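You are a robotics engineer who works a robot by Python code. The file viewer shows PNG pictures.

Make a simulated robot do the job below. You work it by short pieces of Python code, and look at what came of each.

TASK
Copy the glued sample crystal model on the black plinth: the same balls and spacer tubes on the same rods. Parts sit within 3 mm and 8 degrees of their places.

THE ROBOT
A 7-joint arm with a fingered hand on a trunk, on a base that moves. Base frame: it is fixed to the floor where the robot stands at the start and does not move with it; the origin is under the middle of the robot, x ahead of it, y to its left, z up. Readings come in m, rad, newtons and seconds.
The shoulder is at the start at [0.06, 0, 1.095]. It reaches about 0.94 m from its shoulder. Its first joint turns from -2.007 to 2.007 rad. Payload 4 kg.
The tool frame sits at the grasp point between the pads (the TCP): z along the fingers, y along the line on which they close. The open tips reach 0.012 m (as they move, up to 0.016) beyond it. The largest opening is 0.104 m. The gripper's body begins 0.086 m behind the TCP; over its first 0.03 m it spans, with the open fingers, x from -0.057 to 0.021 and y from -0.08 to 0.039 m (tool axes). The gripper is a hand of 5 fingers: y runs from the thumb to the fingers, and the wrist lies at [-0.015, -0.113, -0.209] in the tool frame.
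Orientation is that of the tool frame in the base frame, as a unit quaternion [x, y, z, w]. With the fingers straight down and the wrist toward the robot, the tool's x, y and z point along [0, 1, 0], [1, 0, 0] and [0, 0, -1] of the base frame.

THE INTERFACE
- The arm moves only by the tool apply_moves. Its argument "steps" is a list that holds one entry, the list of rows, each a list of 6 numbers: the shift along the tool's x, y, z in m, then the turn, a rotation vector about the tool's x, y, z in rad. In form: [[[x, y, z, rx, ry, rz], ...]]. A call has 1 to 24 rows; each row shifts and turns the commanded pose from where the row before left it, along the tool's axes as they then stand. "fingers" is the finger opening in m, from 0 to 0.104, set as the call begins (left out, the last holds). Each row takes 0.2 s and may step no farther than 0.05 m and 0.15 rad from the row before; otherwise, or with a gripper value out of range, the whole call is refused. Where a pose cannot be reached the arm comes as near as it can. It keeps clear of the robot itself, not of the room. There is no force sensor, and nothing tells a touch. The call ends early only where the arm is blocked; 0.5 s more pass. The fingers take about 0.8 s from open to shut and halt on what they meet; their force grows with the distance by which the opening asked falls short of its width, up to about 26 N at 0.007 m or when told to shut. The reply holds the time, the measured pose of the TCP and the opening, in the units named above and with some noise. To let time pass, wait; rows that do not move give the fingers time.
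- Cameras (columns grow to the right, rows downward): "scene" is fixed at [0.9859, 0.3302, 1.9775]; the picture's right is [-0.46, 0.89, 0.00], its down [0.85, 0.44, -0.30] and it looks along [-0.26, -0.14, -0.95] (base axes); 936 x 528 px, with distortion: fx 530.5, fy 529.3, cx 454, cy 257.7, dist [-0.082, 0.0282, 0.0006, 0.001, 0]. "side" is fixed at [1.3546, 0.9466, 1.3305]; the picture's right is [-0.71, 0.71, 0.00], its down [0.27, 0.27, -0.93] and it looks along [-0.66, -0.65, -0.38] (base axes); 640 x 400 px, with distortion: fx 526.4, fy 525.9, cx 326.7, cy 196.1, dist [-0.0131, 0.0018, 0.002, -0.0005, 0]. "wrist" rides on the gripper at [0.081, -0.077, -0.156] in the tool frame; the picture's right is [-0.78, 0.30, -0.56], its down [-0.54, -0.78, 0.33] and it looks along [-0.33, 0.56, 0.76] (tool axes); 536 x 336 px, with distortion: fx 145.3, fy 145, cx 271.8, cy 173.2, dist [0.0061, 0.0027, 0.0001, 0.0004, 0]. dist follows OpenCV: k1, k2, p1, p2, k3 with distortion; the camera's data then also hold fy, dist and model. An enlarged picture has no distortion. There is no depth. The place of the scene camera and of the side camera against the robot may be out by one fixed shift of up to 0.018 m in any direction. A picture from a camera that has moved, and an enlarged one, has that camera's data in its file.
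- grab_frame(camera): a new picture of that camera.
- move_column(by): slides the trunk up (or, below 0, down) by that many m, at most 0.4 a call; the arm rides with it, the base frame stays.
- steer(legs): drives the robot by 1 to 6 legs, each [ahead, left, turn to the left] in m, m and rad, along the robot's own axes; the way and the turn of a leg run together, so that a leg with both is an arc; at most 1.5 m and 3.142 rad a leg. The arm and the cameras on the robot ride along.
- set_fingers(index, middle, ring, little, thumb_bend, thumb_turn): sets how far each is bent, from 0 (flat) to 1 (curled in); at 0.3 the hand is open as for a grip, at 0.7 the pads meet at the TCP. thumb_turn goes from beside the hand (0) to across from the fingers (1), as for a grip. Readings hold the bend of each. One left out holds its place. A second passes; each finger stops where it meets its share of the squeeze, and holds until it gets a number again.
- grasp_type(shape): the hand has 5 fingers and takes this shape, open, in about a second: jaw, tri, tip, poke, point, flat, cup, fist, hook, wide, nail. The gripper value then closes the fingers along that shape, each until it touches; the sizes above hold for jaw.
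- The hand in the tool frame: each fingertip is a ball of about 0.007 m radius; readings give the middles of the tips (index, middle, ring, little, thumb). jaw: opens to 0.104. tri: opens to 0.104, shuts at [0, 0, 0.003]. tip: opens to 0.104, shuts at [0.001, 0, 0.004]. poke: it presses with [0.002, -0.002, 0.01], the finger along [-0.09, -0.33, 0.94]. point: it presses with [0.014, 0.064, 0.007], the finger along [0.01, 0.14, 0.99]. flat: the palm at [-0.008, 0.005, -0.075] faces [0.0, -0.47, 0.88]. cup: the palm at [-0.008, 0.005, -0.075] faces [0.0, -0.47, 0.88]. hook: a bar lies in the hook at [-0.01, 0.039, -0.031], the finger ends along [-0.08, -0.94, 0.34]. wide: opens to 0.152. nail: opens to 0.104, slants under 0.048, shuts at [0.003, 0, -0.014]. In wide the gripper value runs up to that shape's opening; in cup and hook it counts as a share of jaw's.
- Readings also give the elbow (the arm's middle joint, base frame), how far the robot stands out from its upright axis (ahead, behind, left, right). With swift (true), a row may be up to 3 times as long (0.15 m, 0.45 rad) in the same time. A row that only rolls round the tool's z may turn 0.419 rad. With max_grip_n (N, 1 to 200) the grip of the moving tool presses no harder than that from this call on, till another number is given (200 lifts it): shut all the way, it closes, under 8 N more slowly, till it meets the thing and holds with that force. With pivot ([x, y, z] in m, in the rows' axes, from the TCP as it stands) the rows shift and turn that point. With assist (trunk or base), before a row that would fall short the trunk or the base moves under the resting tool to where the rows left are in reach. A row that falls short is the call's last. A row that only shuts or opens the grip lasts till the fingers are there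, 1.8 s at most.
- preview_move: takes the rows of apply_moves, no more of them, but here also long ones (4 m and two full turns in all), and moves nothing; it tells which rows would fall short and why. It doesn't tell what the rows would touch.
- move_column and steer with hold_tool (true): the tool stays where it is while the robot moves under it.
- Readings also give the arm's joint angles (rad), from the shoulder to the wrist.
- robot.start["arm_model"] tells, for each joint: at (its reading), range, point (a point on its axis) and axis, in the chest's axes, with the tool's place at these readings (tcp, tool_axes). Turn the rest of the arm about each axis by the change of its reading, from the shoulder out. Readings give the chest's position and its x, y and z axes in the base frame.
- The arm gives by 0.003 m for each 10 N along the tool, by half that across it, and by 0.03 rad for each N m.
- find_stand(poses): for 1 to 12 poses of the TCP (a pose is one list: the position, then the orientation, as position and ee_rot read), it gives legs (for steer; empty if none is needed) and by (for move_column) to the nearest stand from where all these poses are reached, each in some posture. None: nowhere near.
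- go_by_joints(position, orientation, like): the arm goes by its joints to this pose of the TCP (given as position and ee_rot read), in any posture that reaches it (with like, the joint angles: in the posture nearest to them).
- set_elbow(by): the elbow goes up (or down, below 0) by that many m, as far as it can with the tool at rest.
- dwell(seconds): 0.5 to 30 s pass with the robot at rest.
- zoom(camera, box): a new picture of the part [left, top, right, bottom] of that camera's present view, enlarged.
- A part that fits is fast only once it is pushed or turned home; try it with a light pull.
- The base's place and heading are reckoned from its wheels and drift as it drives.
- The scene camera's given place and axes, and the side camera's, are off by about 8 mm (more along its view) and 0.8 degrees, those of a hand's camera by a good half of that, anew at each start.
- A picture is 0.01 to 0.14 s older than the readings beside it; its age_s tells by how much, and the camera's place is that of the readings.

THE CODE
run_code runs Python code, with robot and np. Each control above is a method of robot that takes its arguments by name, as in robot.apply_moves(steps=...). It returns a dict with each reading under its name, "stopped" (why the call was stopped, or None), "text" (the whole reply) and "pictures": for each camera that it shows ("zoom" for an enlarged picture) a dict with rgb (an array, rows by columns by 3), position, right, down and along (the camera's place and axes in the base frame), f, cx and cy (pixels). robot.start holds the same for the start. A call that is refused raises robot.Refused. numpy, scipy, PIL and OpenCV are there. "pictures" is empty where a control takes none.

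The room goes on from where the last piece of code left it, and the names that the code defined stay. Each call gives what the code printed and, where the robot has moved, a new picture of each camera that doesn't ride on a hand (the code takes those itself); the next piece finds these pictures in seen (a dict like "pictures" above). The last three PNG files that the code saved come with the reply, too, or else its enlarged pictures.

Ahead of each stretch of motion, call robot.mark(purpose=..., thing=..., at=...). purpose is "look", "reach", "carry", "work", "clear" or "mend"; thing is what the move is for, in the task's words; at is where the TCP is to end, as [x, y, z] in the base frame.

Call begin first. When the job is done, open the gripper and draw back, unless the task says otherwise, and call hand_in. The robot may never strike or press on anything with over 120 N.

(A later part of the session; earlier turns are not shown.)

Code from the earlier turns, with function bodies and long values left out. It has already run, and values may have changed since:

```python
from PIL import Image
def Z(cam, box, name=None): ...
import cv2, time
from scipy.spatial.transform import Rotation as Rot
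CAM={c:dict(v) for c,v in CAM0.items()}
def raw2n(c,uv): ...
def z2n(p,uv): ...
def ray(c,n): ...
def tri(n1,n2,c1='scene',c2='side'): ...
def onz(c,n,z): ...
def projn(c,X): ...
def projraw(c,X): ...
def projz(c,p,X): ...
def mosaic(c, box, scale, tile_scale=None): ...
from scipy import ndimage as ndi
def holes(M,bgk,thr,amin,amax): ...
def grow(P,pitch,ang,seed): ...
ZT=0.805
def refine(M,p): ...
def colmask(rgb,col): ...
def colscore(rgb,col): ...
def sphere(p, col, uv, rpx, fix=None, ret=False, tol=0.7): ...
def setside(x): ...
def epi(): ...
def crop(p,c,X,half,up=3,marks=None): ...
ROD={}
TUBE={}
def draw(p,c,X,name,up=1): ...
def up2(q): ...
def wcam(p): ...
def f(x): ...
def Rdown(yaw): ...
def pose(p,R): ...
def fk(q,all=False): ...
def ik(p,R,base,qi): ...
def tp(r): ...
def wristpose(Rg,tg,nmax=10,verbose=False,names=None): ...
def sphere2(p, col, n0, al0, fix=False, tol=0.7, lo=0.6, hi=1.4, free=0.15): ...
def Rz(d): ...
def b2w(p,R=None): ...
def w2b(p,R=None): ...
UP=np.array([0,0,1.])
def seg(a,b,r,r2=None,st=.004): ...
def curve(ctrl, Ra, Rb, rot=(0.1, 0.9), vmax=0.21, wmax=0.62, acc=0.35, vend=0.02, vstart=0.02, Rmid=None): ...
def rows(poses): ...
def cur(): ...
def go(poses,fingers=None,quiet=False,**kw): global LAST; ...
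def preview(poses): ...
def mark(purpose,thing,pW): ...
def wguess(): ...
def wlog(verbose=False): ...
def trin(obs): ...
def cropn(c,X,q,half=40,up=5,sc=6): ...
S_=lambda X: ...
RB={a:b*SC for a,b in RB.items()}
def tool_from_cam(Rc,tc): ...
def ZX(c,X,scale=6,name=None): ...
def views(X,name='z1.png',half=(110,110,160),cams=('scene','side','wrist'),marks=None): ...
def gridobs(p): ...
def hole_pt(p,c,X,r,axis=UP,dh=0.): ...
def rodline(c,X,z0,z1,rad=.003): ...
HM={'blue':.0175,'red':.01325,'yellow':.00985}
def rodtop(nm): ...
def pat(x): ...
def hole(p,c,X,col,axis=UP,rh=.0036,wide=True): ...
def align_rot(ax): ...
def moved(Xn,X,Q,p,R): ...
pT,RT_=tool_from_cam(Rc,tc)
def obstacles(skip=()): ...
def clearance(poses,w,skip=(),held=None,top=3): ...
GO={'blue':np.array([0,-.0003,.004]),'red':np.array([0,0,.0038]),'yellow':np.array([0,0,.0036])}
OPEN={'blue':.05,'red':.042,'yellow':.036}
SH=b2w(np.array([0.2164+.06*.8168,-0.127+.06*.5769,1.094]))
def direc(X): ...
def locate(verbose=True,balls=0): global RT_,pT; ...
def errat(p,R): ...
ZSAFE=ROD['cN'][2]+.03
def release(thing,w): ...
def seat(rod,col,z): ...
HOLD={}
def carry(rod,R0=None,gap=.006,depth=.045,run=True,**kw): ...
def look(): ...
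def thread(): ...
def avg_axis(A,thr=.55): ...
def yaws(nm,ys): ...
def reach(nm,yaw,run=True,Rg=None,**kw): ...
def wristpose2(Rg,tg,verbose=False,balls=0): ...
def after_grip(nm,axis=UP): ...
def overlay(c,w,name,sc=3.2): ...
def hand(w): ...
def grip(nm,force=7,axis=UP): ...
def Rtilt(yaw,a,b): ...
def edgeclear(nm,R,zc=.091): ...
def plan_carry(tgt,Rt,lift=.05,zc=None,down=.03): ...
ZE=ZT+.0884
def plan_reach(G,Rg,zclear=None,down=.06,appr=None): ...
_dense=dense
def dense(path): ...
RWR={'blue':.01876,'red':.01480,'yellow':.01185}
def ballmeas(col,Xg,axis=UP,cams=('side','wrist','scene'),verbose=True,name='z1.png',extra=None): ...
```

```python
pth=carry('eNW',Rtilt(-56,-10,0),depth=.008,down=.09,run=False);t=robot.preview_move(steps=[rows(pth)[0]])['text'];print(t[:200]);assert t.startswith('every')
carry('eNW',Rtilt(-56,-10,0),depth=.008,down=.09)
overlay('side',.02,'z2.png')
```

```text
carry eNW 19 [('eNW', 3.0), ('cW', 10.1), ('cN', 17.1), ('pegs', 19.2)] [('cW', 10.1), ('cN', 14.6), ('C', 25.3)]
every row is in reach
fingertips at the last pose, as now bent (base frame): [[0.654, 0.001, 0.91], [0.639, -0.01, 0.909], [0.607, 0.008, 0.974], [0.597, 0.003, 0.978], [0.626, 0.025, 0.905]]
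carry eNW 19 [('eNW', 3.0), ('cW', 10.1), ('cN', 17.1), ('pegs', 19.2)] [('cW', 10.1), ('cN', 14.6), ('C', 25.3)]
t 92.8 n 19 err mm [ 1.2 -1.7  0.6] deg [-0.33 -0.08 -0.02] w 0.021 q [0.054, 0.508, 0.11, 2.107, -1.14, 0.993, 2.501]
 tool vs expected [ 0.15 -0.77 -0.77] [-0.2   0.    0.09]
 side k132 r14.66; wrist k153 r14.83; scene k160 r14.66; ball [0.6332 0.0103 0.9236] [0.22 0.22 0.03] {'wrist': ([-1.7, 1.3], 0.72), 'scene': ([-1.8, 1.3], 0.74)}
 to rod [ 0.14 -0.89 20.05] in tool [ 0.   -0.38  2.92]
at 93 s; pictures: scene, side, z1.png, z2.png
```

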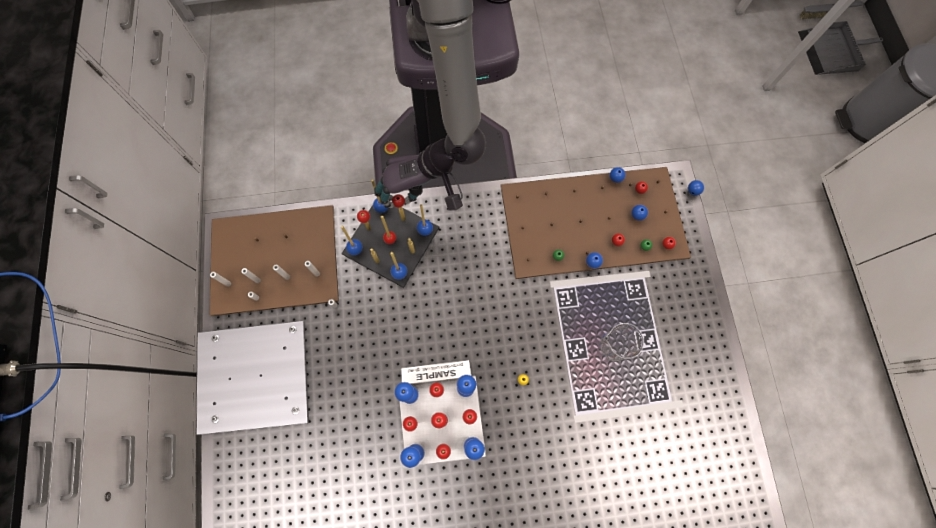

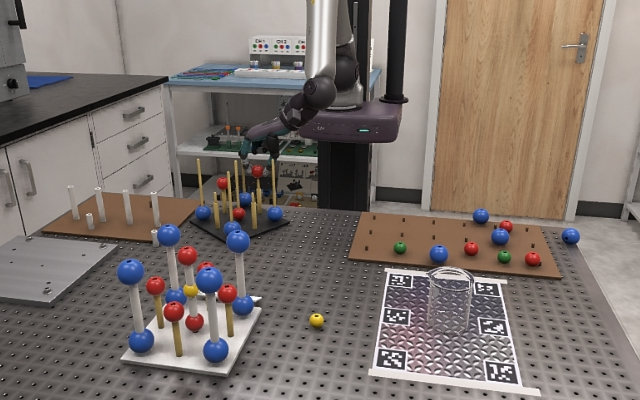

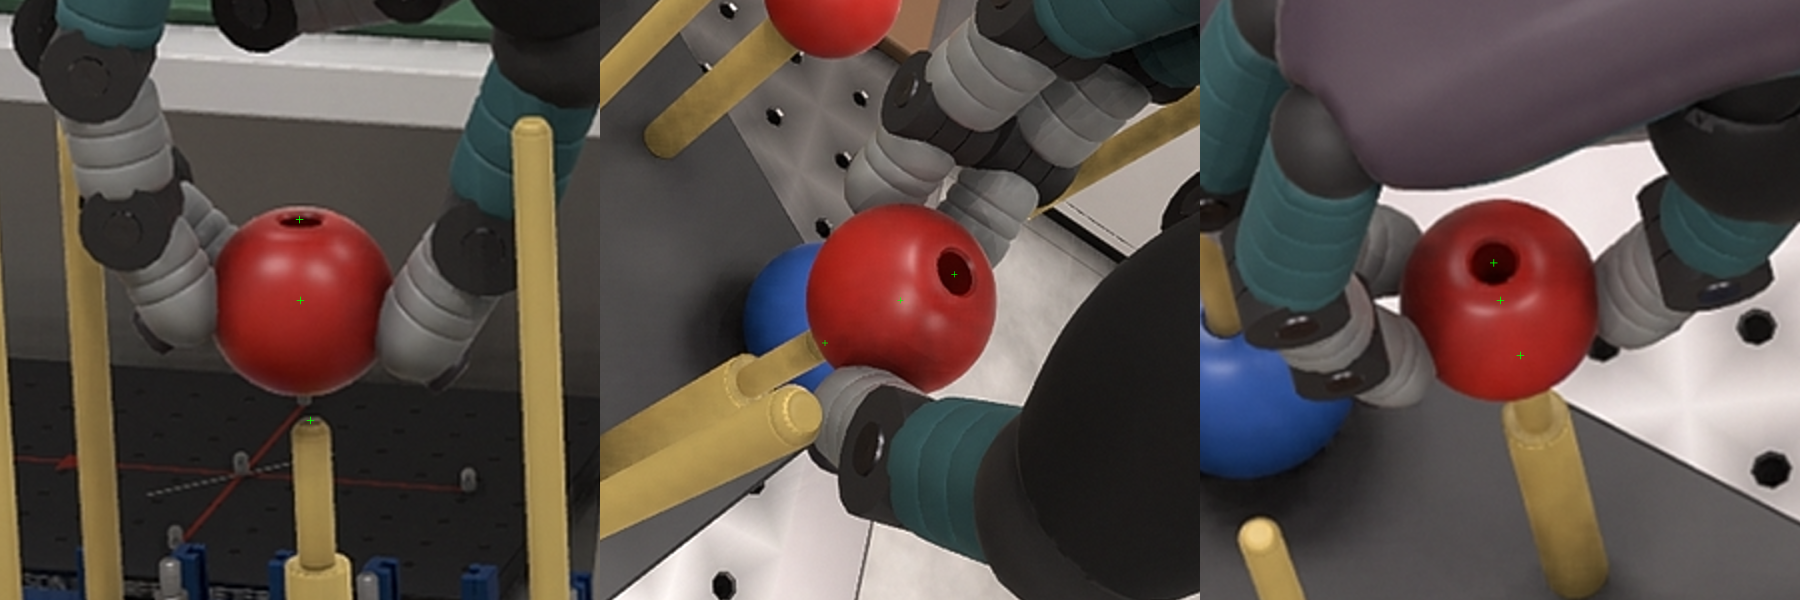

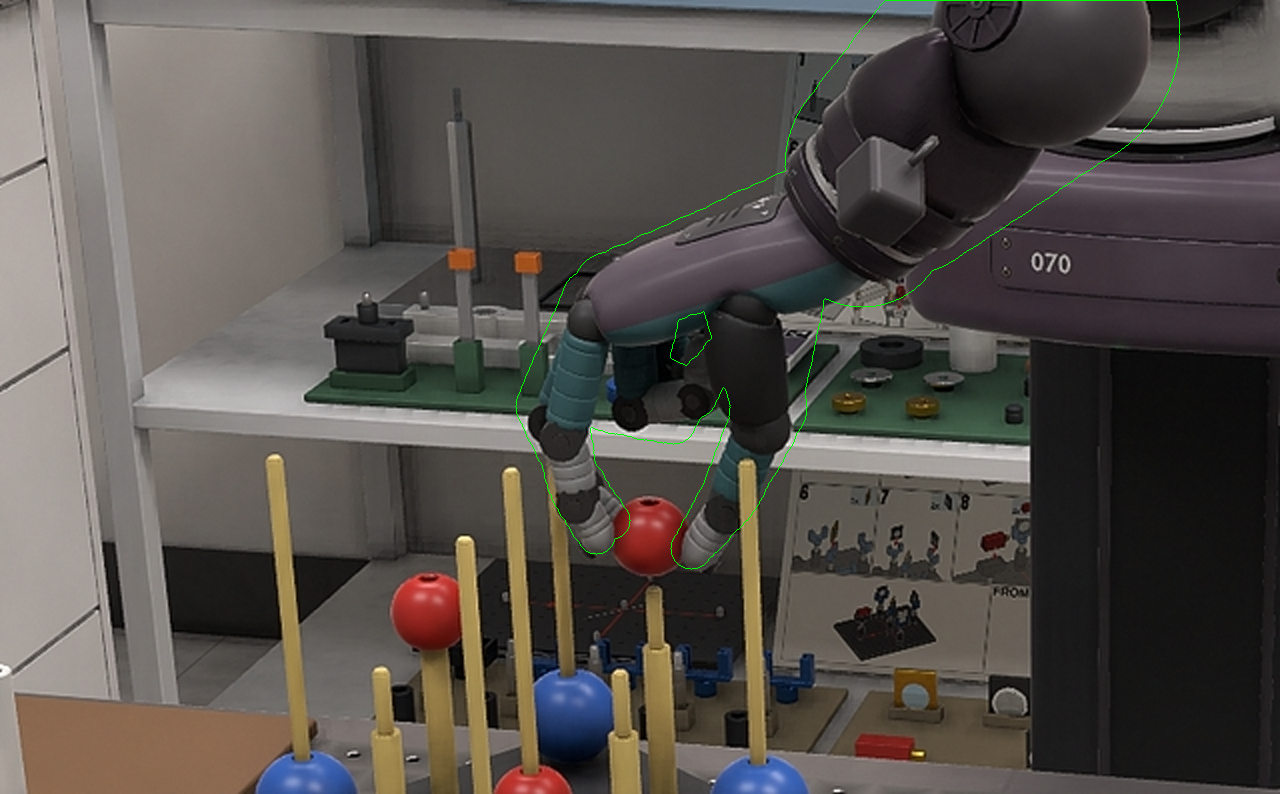

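```python
def thread():
    col=HOLD['col'];rod=HOLD['rod'];X=HOLD['X'];Q=align_rot(avg_axis(HOLD['A']));p,R=cur()
    assert np.linalg.norm((X-ROD[rod])[:2])<.005 and Rot.from_matrix(Q).magnitude()<.1
    z0=RB[col]+.002;z1=-HOLD['depth'];zs=[max(z0,X[2]-ROD[rod][2]-.002),z0-.001,z0-.005,z0-.012]
    n=max(1,int(np.ceil((zs[-1]-z1)/.012)));u=np.linspace(0,1,n+1)[1:];zs+=list(zs[-1]+(z1-zs[-1])*(.5*u+.5*np.sin(u*np.pi/2)))
    path=[moved(ROD[rod]+[0,0,z],X,Q,p,R) for z in zs]
    cl=clearance([(a+pT-p,b) for a,b in path[-2:]],OPEN[col],skip=[rod]);print(' thread',cl);assert cl[0][1]>2
    mark('carry',col+' ball',path[-1][0]);go(path);locate(False)
    X,A=ballmeas(col,ROD[rod]+[0,0,z1],verbose=False,extra=[ROD[rod]],name='z2.png');d=X-ROD[rod]-[0,0,z1]
    print(' threaded: off',(d*1e3).round(2),'in tool',((X-pT)@RT_*1e3).round(2));assert np.linalg.norm(d)<.002
ZE=ZT+.088
thread();release('red ball',OPEN['red']);seat('eNW','red',ZE)
reach('R4',0,Rg=Rtilt(25,-10,-8));grip('R4')
for y in (-62,-59,-56,-53): carry('eNE',Rtilt(y,-10,-8),depth=.008,down=.09,run=False)
```

```text
thread [('cW', 8.8), ('cN', 14.1), ('C', 24.6)]
t 94.9 n 6 err mm [ 1.2 -1.2  1.8] deg [-0.08 -0.15  0.01] w 0.0216 q [0.059, 0.571, 0.098, 2.1, -1.155, 0.934, 2.532]
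 threaded: off [0.12 0.34 1.55] in tool [-0.08  0.03  2.91]
t 96.3 n 2 err mm [-0.8 -1.8  1.1] deg [ 0.06 -0.22  0.02] w 0.0395 q [0.058, 0.572, 0.098, 2.1, -1.155, 0.932, 2.536]
 seated eNW red [-0.07 -0.34 -0.27] height 87.7 [0.1 0.1]
reach R4 20 [('R4', 4.0), ('eNW', 4.2), ('cW', 9.3), ('table', 9.7)]
t 101.5 n 20 err mm [ 0.6 -1.8  1.1] deg [ 0.07  0.12 -0.22] w 0.0392 q [-0.613, 1.072, 0.393, 1.442, -1.58, 1.012, 2.047]
 tool vs expected [ 0.26 -1.14  0.23] [-0.08 -0.02 -0.21]
 ball in tool [1.16 0.2  4.31]
 wrist k172 r14.86; scene k56 r14.66; ball [0.4511 0.4848 0.8269] [0.23 0.23] {'wrist': ([-0.6, 0.6], 0.69), 'scene': ([-1.6, -1.7], 0.26)}
t 102.9 n 4 err mm [ 1.6 -1.9  1.1] deg [ 0.09 -0.03 -0.06] w 0.0222 q [-0.614, 1.075, 0.391, 1.436, -1.58, 1.012, 2.046]
 tips [[0.0093, 0.0174, 0.0043], [-0.0092, 0.015, 0.0036]] [-0.0004, -0.0213, 0.0024]
 wrist k149 r14.87; scene k31 r14.66; WRIST ONLY ball [0.4503 0.4845 0.8271] [0.] {'wrist': ([-1.9, 0.1], 0.69), 'scene': ([-6.1, 0.7], 0.19)}
 moved [-0.67 -0.15  0.01] in tool [ 0.45 -1.06  3.08]
carry eNE 21 [('eNE', 3.0), ('C', 13.3), ('cN', 16.4), ('cE', 22.9)] [('C', 12.0), ('cN', 15.1), ('cE', 19.7)]
carry eNE 20 [('eNE', 3.0), ('C', 12.3), ('cN', 17.7), ('cE', 21.5)] [('C', 11.8), ('cN', 15.6), ('cE', 18.9)]
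carry eNE 20 [('eNE', 3.0), ('C', 11.4), ('cN', 19.0), ('cE', 20.3)] [('C', 10.9), ('cN', 15.9), ('cE', 18.2)]
carry eNE 20 [('eNE', 3.0), ('C', 10.7), ('cE', 19.0), ('cN', 20.3)] [('C', 10.2), ('cN', 16.3), ('cE', 17.5)]
at 103 s; pictures: scene, side, z2.png, z3.png, z1.png
```

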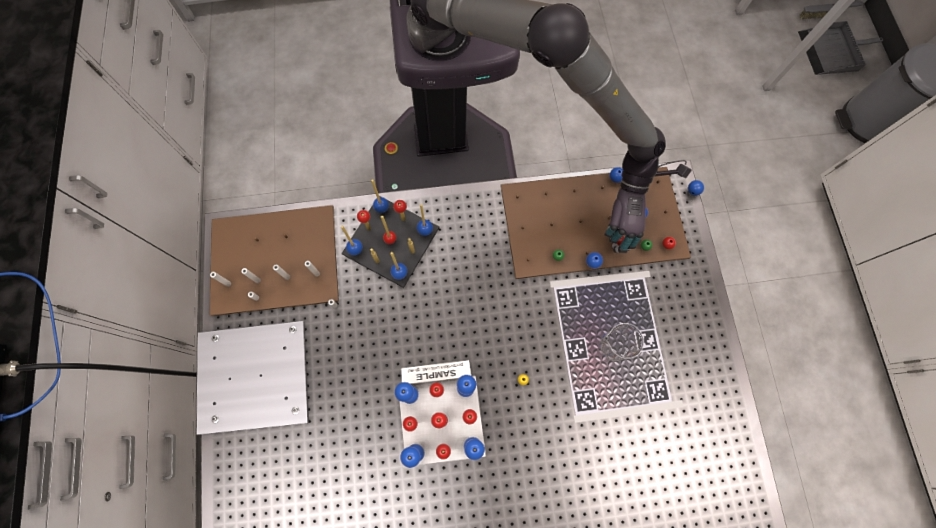

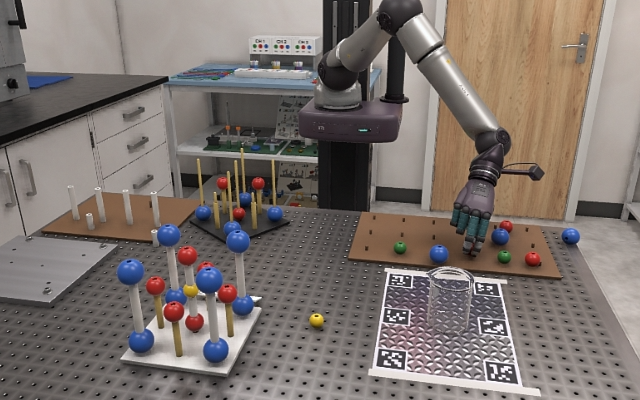

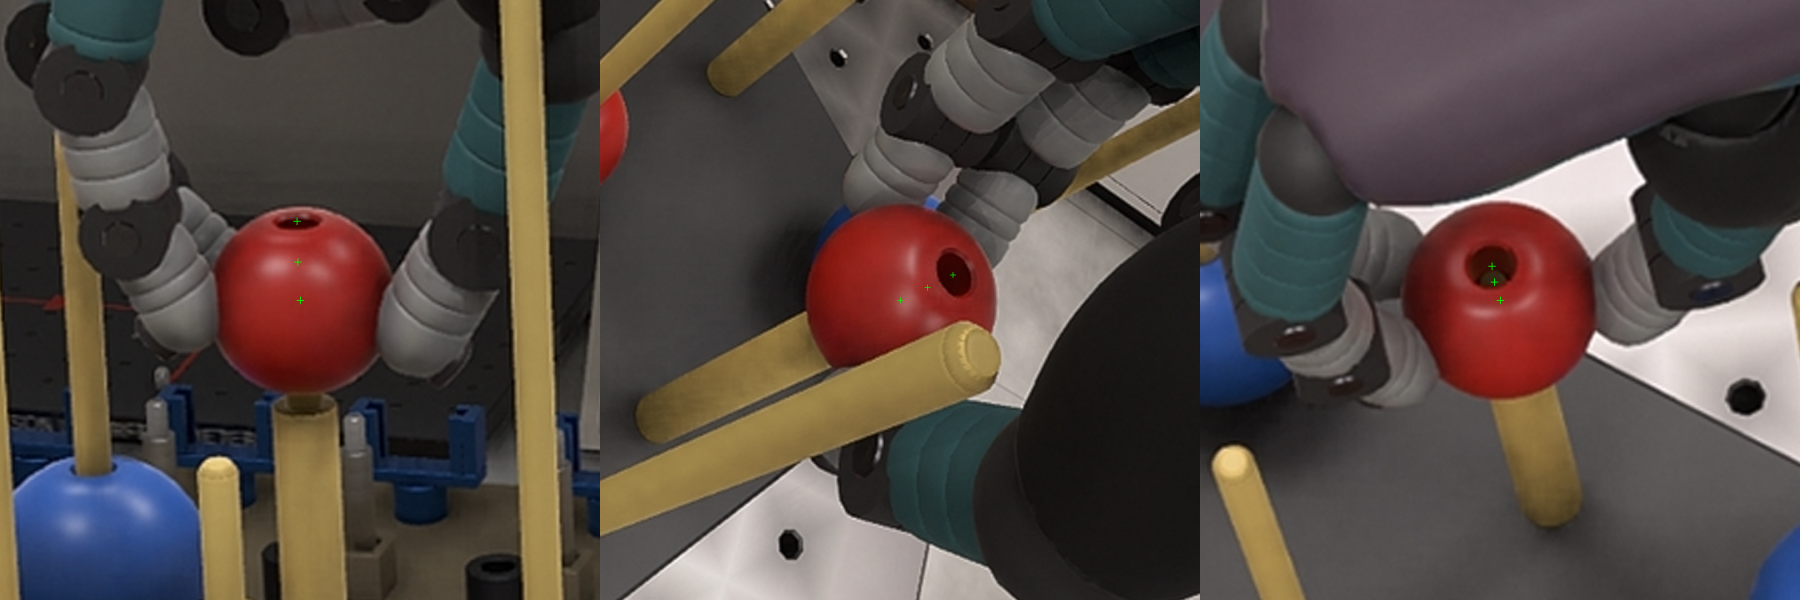

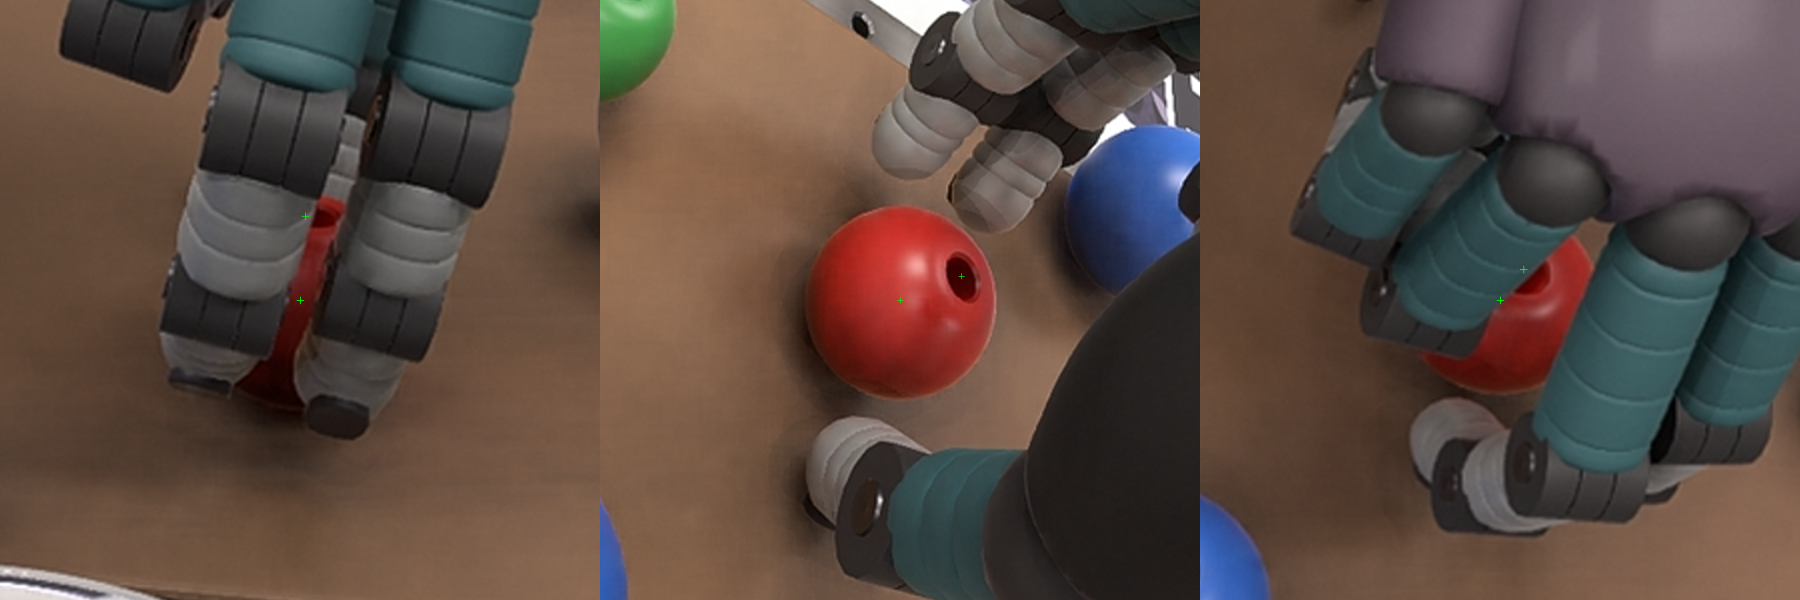

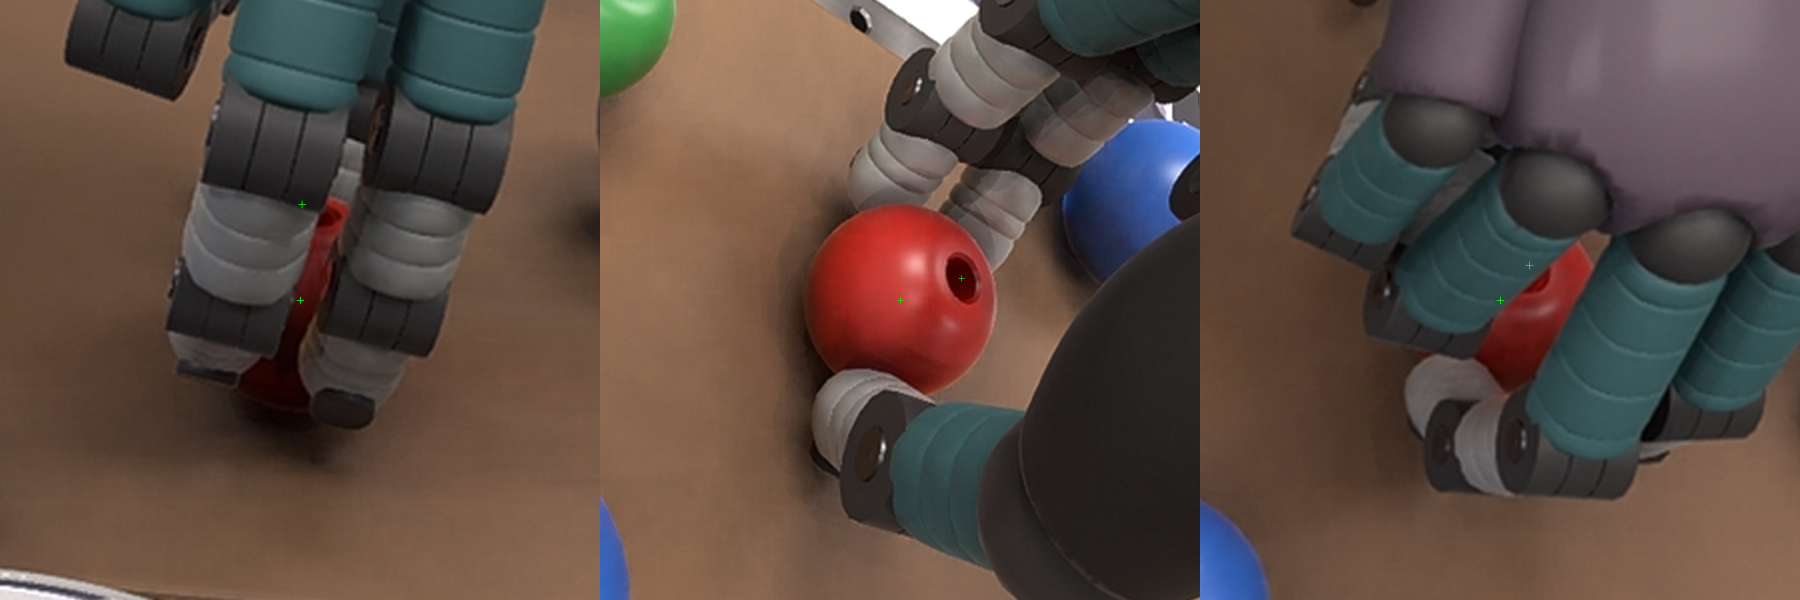

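```python
def pcarry(rod,R0=None,**kw):
    pth=carry(rod,R0,run=False,**kw);t=robot.preview_move(steps=[rows(pth)[0][:24]])['text'];assert t.startswith('every'),t
    carry(rod,R0,**kw)
pcarry('eNE',Rtilt(-60,-10,-8),depth=.008,down=.09)
```

```text
carry eNE 20 [('eNE', 3.0), ('C', 12.6), ('cN', 17.3), ('cE', 22.0)] [('C', 12.2), ('cN', 15.4), ('cE', 19.1)]
carry eNE 20 [('eNE', 3.0), ('C', 12.6), ('cN', 17.3), ('cE', 22.0)] [('C', 12.2), ('cN', 15.4), ('cE', 19.1)]
t 107.5 n 20 err mm [ 0.4 -1.8  0.9] deg [ 0.03  0.03 -0.18] w 0.0198 q [0.072, 0.724, 0.173, 1.681, -0.956, 1.248, 2.232]
 tool vs expected [-0.09  0.47  0.14] [-0.22  0.06 -0.08]
 side k105 r14.66; wrist k141 r14.84; scene k70 r14.66; ball [0.6943 0.0698 0.9233] [0.11 0.24 0.16] {'wrist': ([-1.1, 1.4], 0.73), 'scene': ([10.7, 1.9], 0.24)}
 to rod [-0.04 -0.04 19.83] in tool [ 0.38 -0.77  4.11]
at 108 s; pictures: scene, side, z1.png
```

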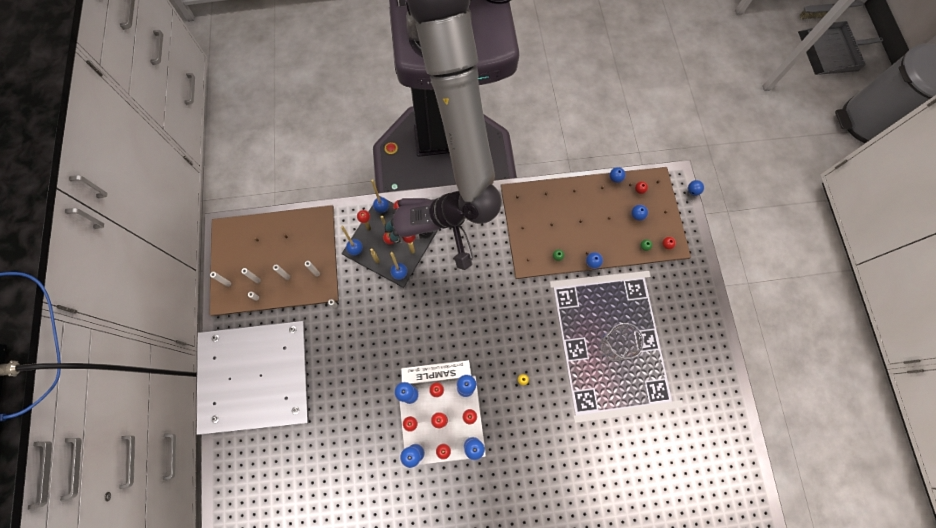

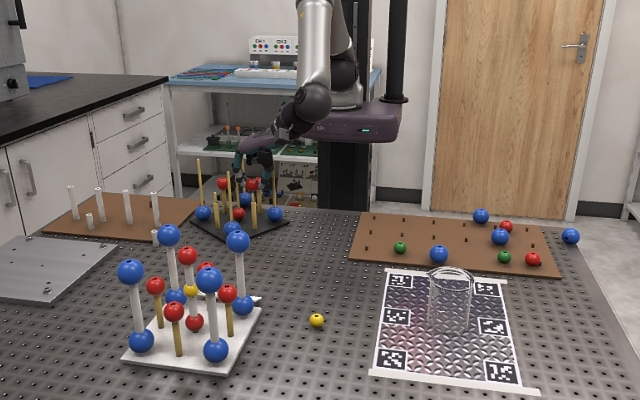

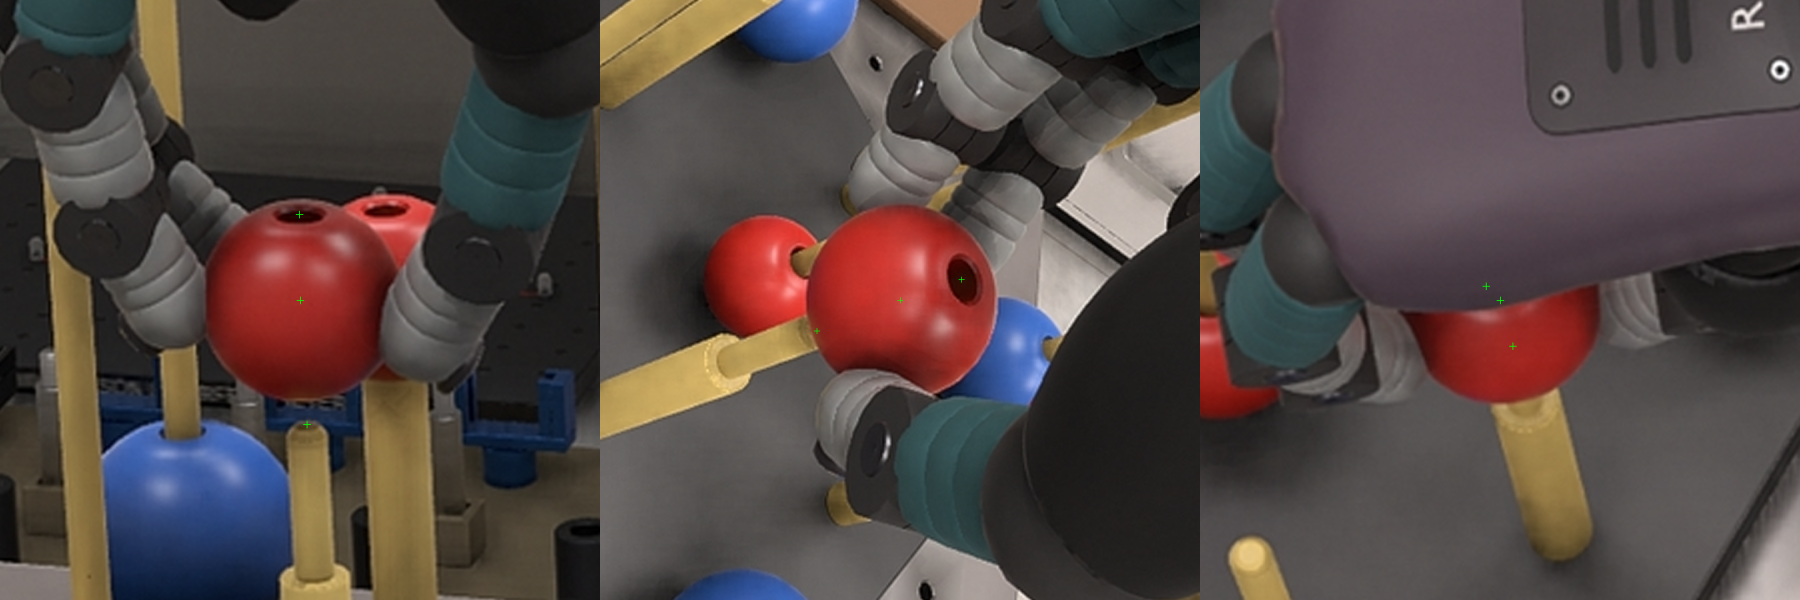

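```python
thread();release('red ball',OPEN['red']);seat('eNE','red',ZE)
nm='eSE';res=[(edgeclear(nm,Rtilt(y,a,b)),y,a,b) for y in range(-70,31,5) for a in range(-10,11,5) for b in range(-20,21,5)]
for lo,hi in((-70,-40),(-35,0),(5,30)): print([(round(float(c),1),y,a,b) for c,y,a,b in sorted([r for r in res if lo<=r[1]<=hi],reverse=True)[:6]])
```

```text
thread [('C', 11.4), ('cN', 16.7), ('cE', 18.2)]
t 109.1 n 6 err mm [ 1.7 -2.2  2.3] deg [ 0.02 -0.07 -0.11] w 0.0198 q [0.079, 0.773, 0.162, 1.679, -0.958, 1.19, 2.251]
 threaded: off [ 0.6  -0.1   1.06] in tool [ 0.28 -1.02  3.62]
t 110.5 n 2 err mm [ 2.1 -2.   2.1] deg [ 0.16 -0.14  0.  ] w 0.0382 q [0.079, 0.773, 0.162, 1.677, -0.958, 1.19, 2.251]
 seated eNE red [ 0.3   0.24 -0.03] height 88.0 [0.05 0.05]
[(11.4, -40, -10, -10), (9.7, -55, -10, 0), (9.5, -50, -10, -5), (9.4, -45, -5, -10), (9.1, -40, -10, -5), (8.9, -45, -10, -5)]
[(19.0, -5, 10, -15), (18.0, 0, 10, -15), (17.2, -10, 10, -15), (16.4, -5, 5, -15), (16.4, -10, 5, -15), (16.2, 0, 10, -10)]
[(24.7, 30, 10, 5), (23.9, 30, 10, 10), (21.5, 25, 10, 5), (20.5, 30, 10, 0), (19.9, 30, 5, 5), (19.8, 25, 10, 10)]
at 111 s; pictures: scene, side, z2.png
```

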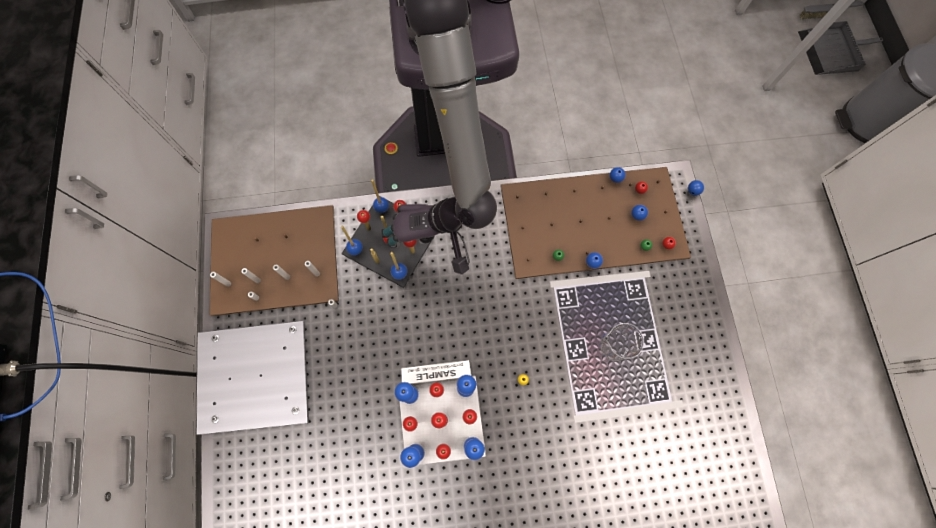

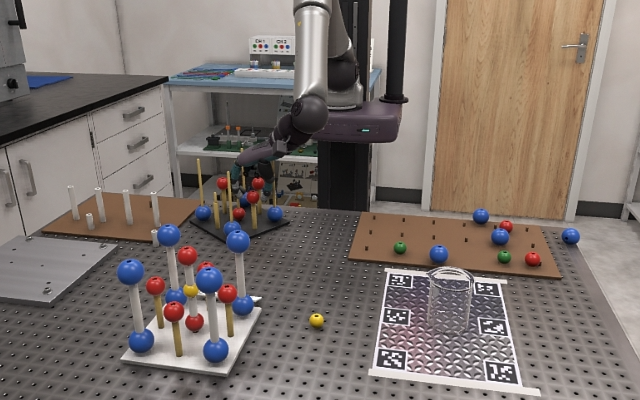

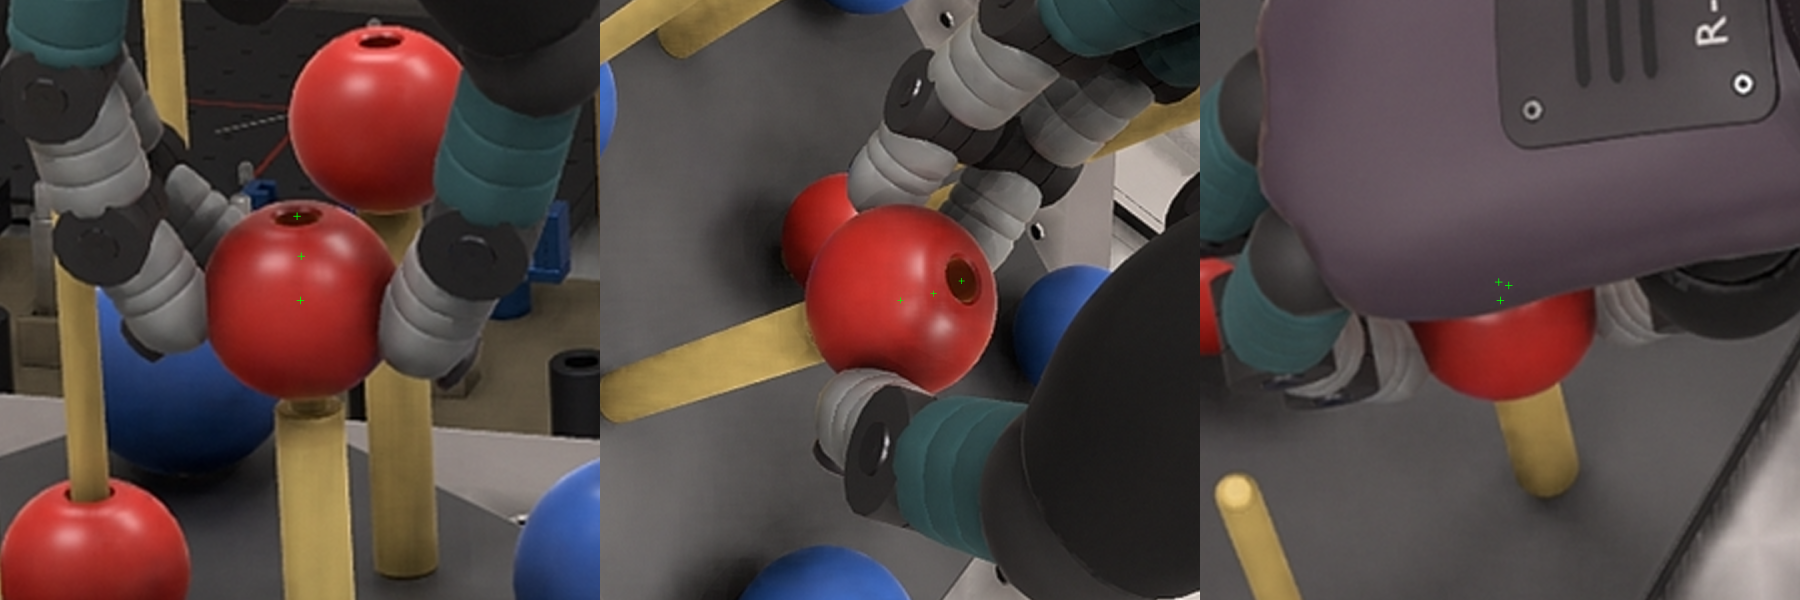

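```python
reach('R5',0,Rg=Rtilt(33,-10,-10));grip('R5')
for y in (-46,-38): carry('eSE',Rtilt(y,-10,-10),depth=.008,down=.09,run=False)
pcarry('eSE',Rtilt(-42,-10,-10),depth=.008,down=.09)
```

```text
reach R5 22 [('eNE', 3.2), ('R5', 4.0), ('table', 9.8), ('C', 11.0)]
t 115.4 n 22 err mm [ 0.3 -1.5  2. ] deg [-0.1  -0.13 -0.07] w 0.0382 q [-0.754, 1.283, 0.452, 0.962, -1.504, 1.073, 1.688]
 landmarks: holes 0 balls ['R5', 'B7']
 tool vs expected [-0.15  0.82  0.34] [ 0.21 -0.07 -0.13]
 ball in tool [-0.73 -0.4   4.61]
 side k71 r14.66; wrist k170 r14.83; scene k88 r14.66; ball [0.4029 0.5948 0.8271] [0.1  0.19 0.24] {'wrist': ([1.5, -1.2], 0.7), 'scene': ([-3.0, -18.2], 0.34)}
t 117.2 n 4 err mm [ 1.4 -1.7  0.4] deg [-0.1  -0.13 -0.07] w 0.0226 q [-0.754, 1.281, 0.45, 0.967, -1.506, 1.072, 1.693]
 tips [[0.0091, 0.0168, 0.0046], [-0.0093, 0.0178, 0.003]] [-0.0008, -0.0193, 0.0034]
 ! no landmarks
 side k60 r14.66; wrist k141 r14.87; scene k67 r14.66; ball [0.4026 0.5943 0.8275] [0.18 0.21 0.09] {'wrist': ([-0.9, -0.8], 0.7), 'scene': ([-6.7, -25.6], 0.29)}
 moved [-0.01 -0.45  0.27] in tool [-0.31 -0.15  3.9 ]
carry eSE 24 [('eSE', 3.0), ('cS', 12.5), ('pegs', 14.6), ('cE', 15.4)] [('cE', 7.6), ('cS', 12.4), ('C', 18.7)]
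carry eSE 24 [('eSE', 3.0), ('cS', 13.5), ('pegs', 14.6), ('cE', 22.2)] [('cS', 10.9), ('cE', 13.9), ('C', 20.5)]
carry eSE 24 [('eSE', 3.0), ('cS', 12.8), ('pegs', 14.6), ('cE', 18.8)] [('cE', 10.8), ('cS', 12.7), ('C', 19.4)]
carry eSE 24 [('eSE', 3.0), ('cS', 12.8), ('pegs', 14.6), ('cE', 18.8)] [('cE', 10.8), ('cS', 12.7), ('C', 19.4)]
t 123.1 n 24 err mm [ 0.7 -1.1  1. ] deg [-0.15  0.12  0.19] w 0.0226 q [0.206, 0.681, 0.112, 1.758, -1.199, 0.97, 2.0]
 tool vs expected [-0.14  0.33  1.1 ] [-0.31  0.16  0.17]
 side k117 r14.66; wrist k127 r14.86; scene k61 r14.66; ball [0.7532 0.0093 0.9251] [0.32 0.43 0.15] {'wrist': ([0.5, 3.7], 0.67), 'scene': ([16.2, 20.4], 0.2)}
 to rod [ 0.13  0.75 21.59] in tool [ 0.22 -0.26  3.96]
at 123 s; pictures: scene, side, z3.png, z1.png
```

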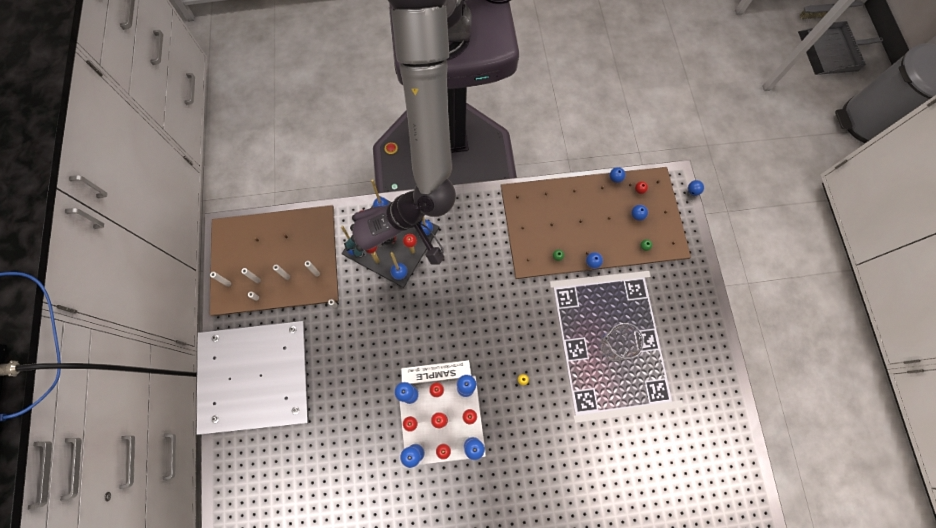

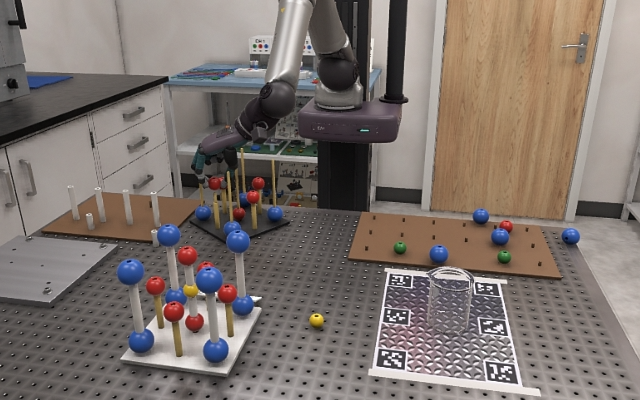

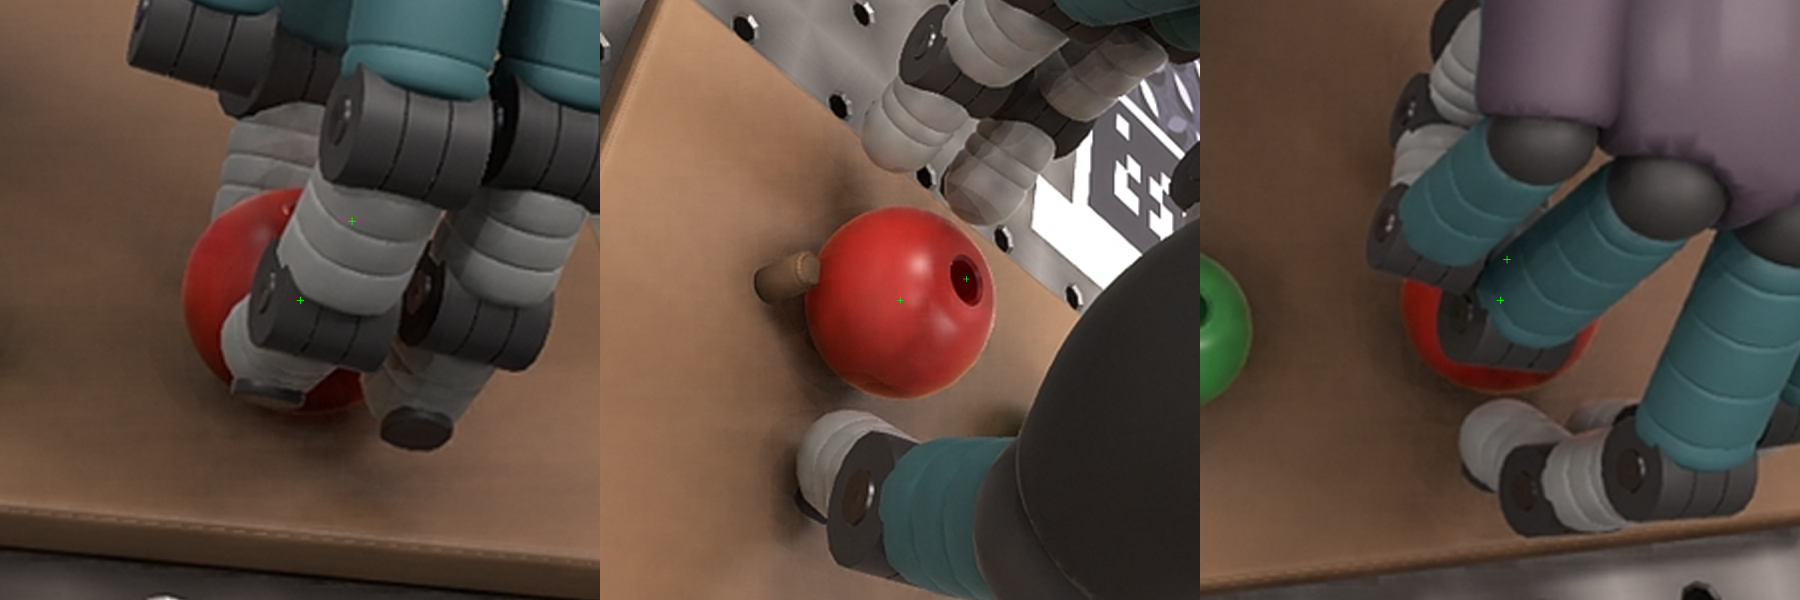

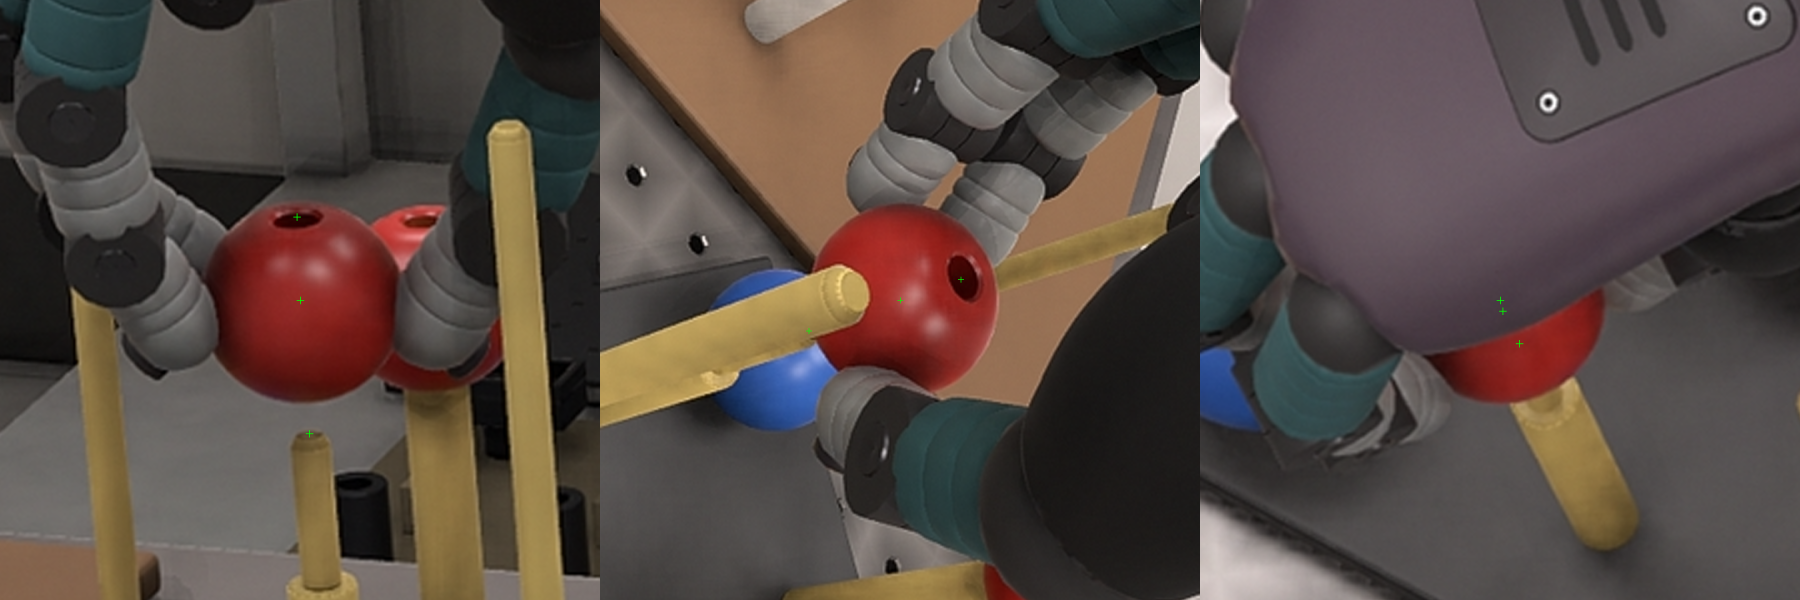

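```python
a=HOLD['A']['wrist'][0]+UP;HOLD['A']['wrist']=(a/np.linalg.norm(a),.7)
thread();release('red ball',.036);seat('eSE','red',ZE)
def tubetop(c,X,axis=UP,ps=None,span=.003):
    # centre of a tube's top face: white ring round a dark bore
    p=ps or ZX(c,X,6 if c!='wrist' else 5);g=ndi.gaussian_filter(p['rgb'].astype(np.float32).mean(2),.6);ax=np.array(axis,float)
    e1=np.cross(ax,[1,.2,.1]);e1/=np.linalg.norm(e1);e2=np.cross(ax,e1);a=np.linspace(0,2*np.pi,48,endpoint=False);ring=np.cos(a)[:,None]*e1+np.sin(a)[:,None]*e2
    q={r:projz(c,p,X+r*ring) for r in(.003,.0043,.0058,.0072)};S=span/np.linalg.norm(X-CAM[c]['t'])*p['f'];o=np.zeros(2)
    for stp,n in((S/8,8),(S/32,5),(S/120,5)):
        i,j=np.meshgrid(*[stp*np.arange(-n,n+1)]*2);O=o+np.c_[i.ravel(),j.ravel()]
        v={r:ndi.map_coordinates(g,[u[None,:,1]+O[:,1:],u[None,:,0]+O[:,:1]],order=1,mode='nearest') for r,u in q.items()}
        sc=np.mean(np.tanh(2*(v[.0043]-v[.003])/(v[.0043]+10)),1)+np.mean(np.tanh(2*(v[.0058]-v[.0072])/(v[.0058]+10)),1);o=O[np.argmax(sc)]
    return projn(c,X)[0]+o/p['f'],sc.max()
for nm in TUBE:
    ob=[(c,tubetop(c,TUBE[nm])) for c in('scene','side')];X,e=trin([(c,o[0]) for c,o in ob]);print(nm,X,((X-TUBE[nm])*1e3).round(2),e.round(2),[round(float(o[1]),2) for c,o in ob],'h %.1f'%((X[2]-ZT)*1e3),'dir %.0f dist %.2f'%(direc(X),np.linalg.norm((X-SH)[:2])));TUBE[nm]=X
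Image.fromarray(np.hstack([np.vstack([crop(ZX(c,TUBE[nm]),c,TUBE[nm],30,5,TUBE[nm]) for c in('scene','side')]) for nm in TUBE])).save('z1.png')
```

```text
thread [('cS', 10.9), ('cE', 13.3), ('C', 19.6)]
t 124.8 n 6 err mm [ 1.  -0.3  2.6] deg [-0.09  0.07  0.14] w 0.0224 q [0.199, 0.733, 0.089, 1.768, -1.234, 0.908, 2.077]
 threaded: off [-0.04  0.26  1.21] in tool [-0.26 -0.19  3.57]
t 126.5 n 2 err mm [ 0.7 -0.2  2.4] deg [-0.09  0.07  0.14] w 0.036 q [0.199, 0.733, 0.089, 1.768, -1.234, 0.908, 2.077]
 seated eSE red [ 0.06 -0.07 -0.24] height 87.8 [0.05 0.05]
T1 [ 0.8439 -0.1018  0.8967] [ 0.2  -0.49  0.07] [0.18 0.18] [1.52, 1.04] h 91.7 dir -2 dist 0.58
T2 [ 0.8833 -0.1595  0.8968] [0.18 0.06 0.09] [0.16 0.16] [1.52, 1.0] h 91.8 dir -7 dist 0.63
T3 [ 0.9228 -0.2175  0.8966] [-0.2 -0.4 -0.6] [0.28 0.28] [1.52, 0.96] h 91.6 dir -11 dist 0.68
T4 [ 0.9621 -0.2755  0.8965] [ 0.21 -0.33 -0.25] [0.3 0.3] [1.51, 0.93] h 91.5 dir -15 dist 0.73
S1 [ 0.8887 -0.029   0.8408] [ 0.34 -0.6  -1.02] [0.18 0.18] [1.58, 1.3] h 35.8 dir 5 dist 0.63
S2 [ 0.9589 -0.1978  0.8488] [ 0.16 -0.41 -0.32] [0.21 0.21] [1.53, 1.17] h 43.8 dir -9 dist 0.71
at 126 s; pictures: scene, side, z2.png, z1.png
```

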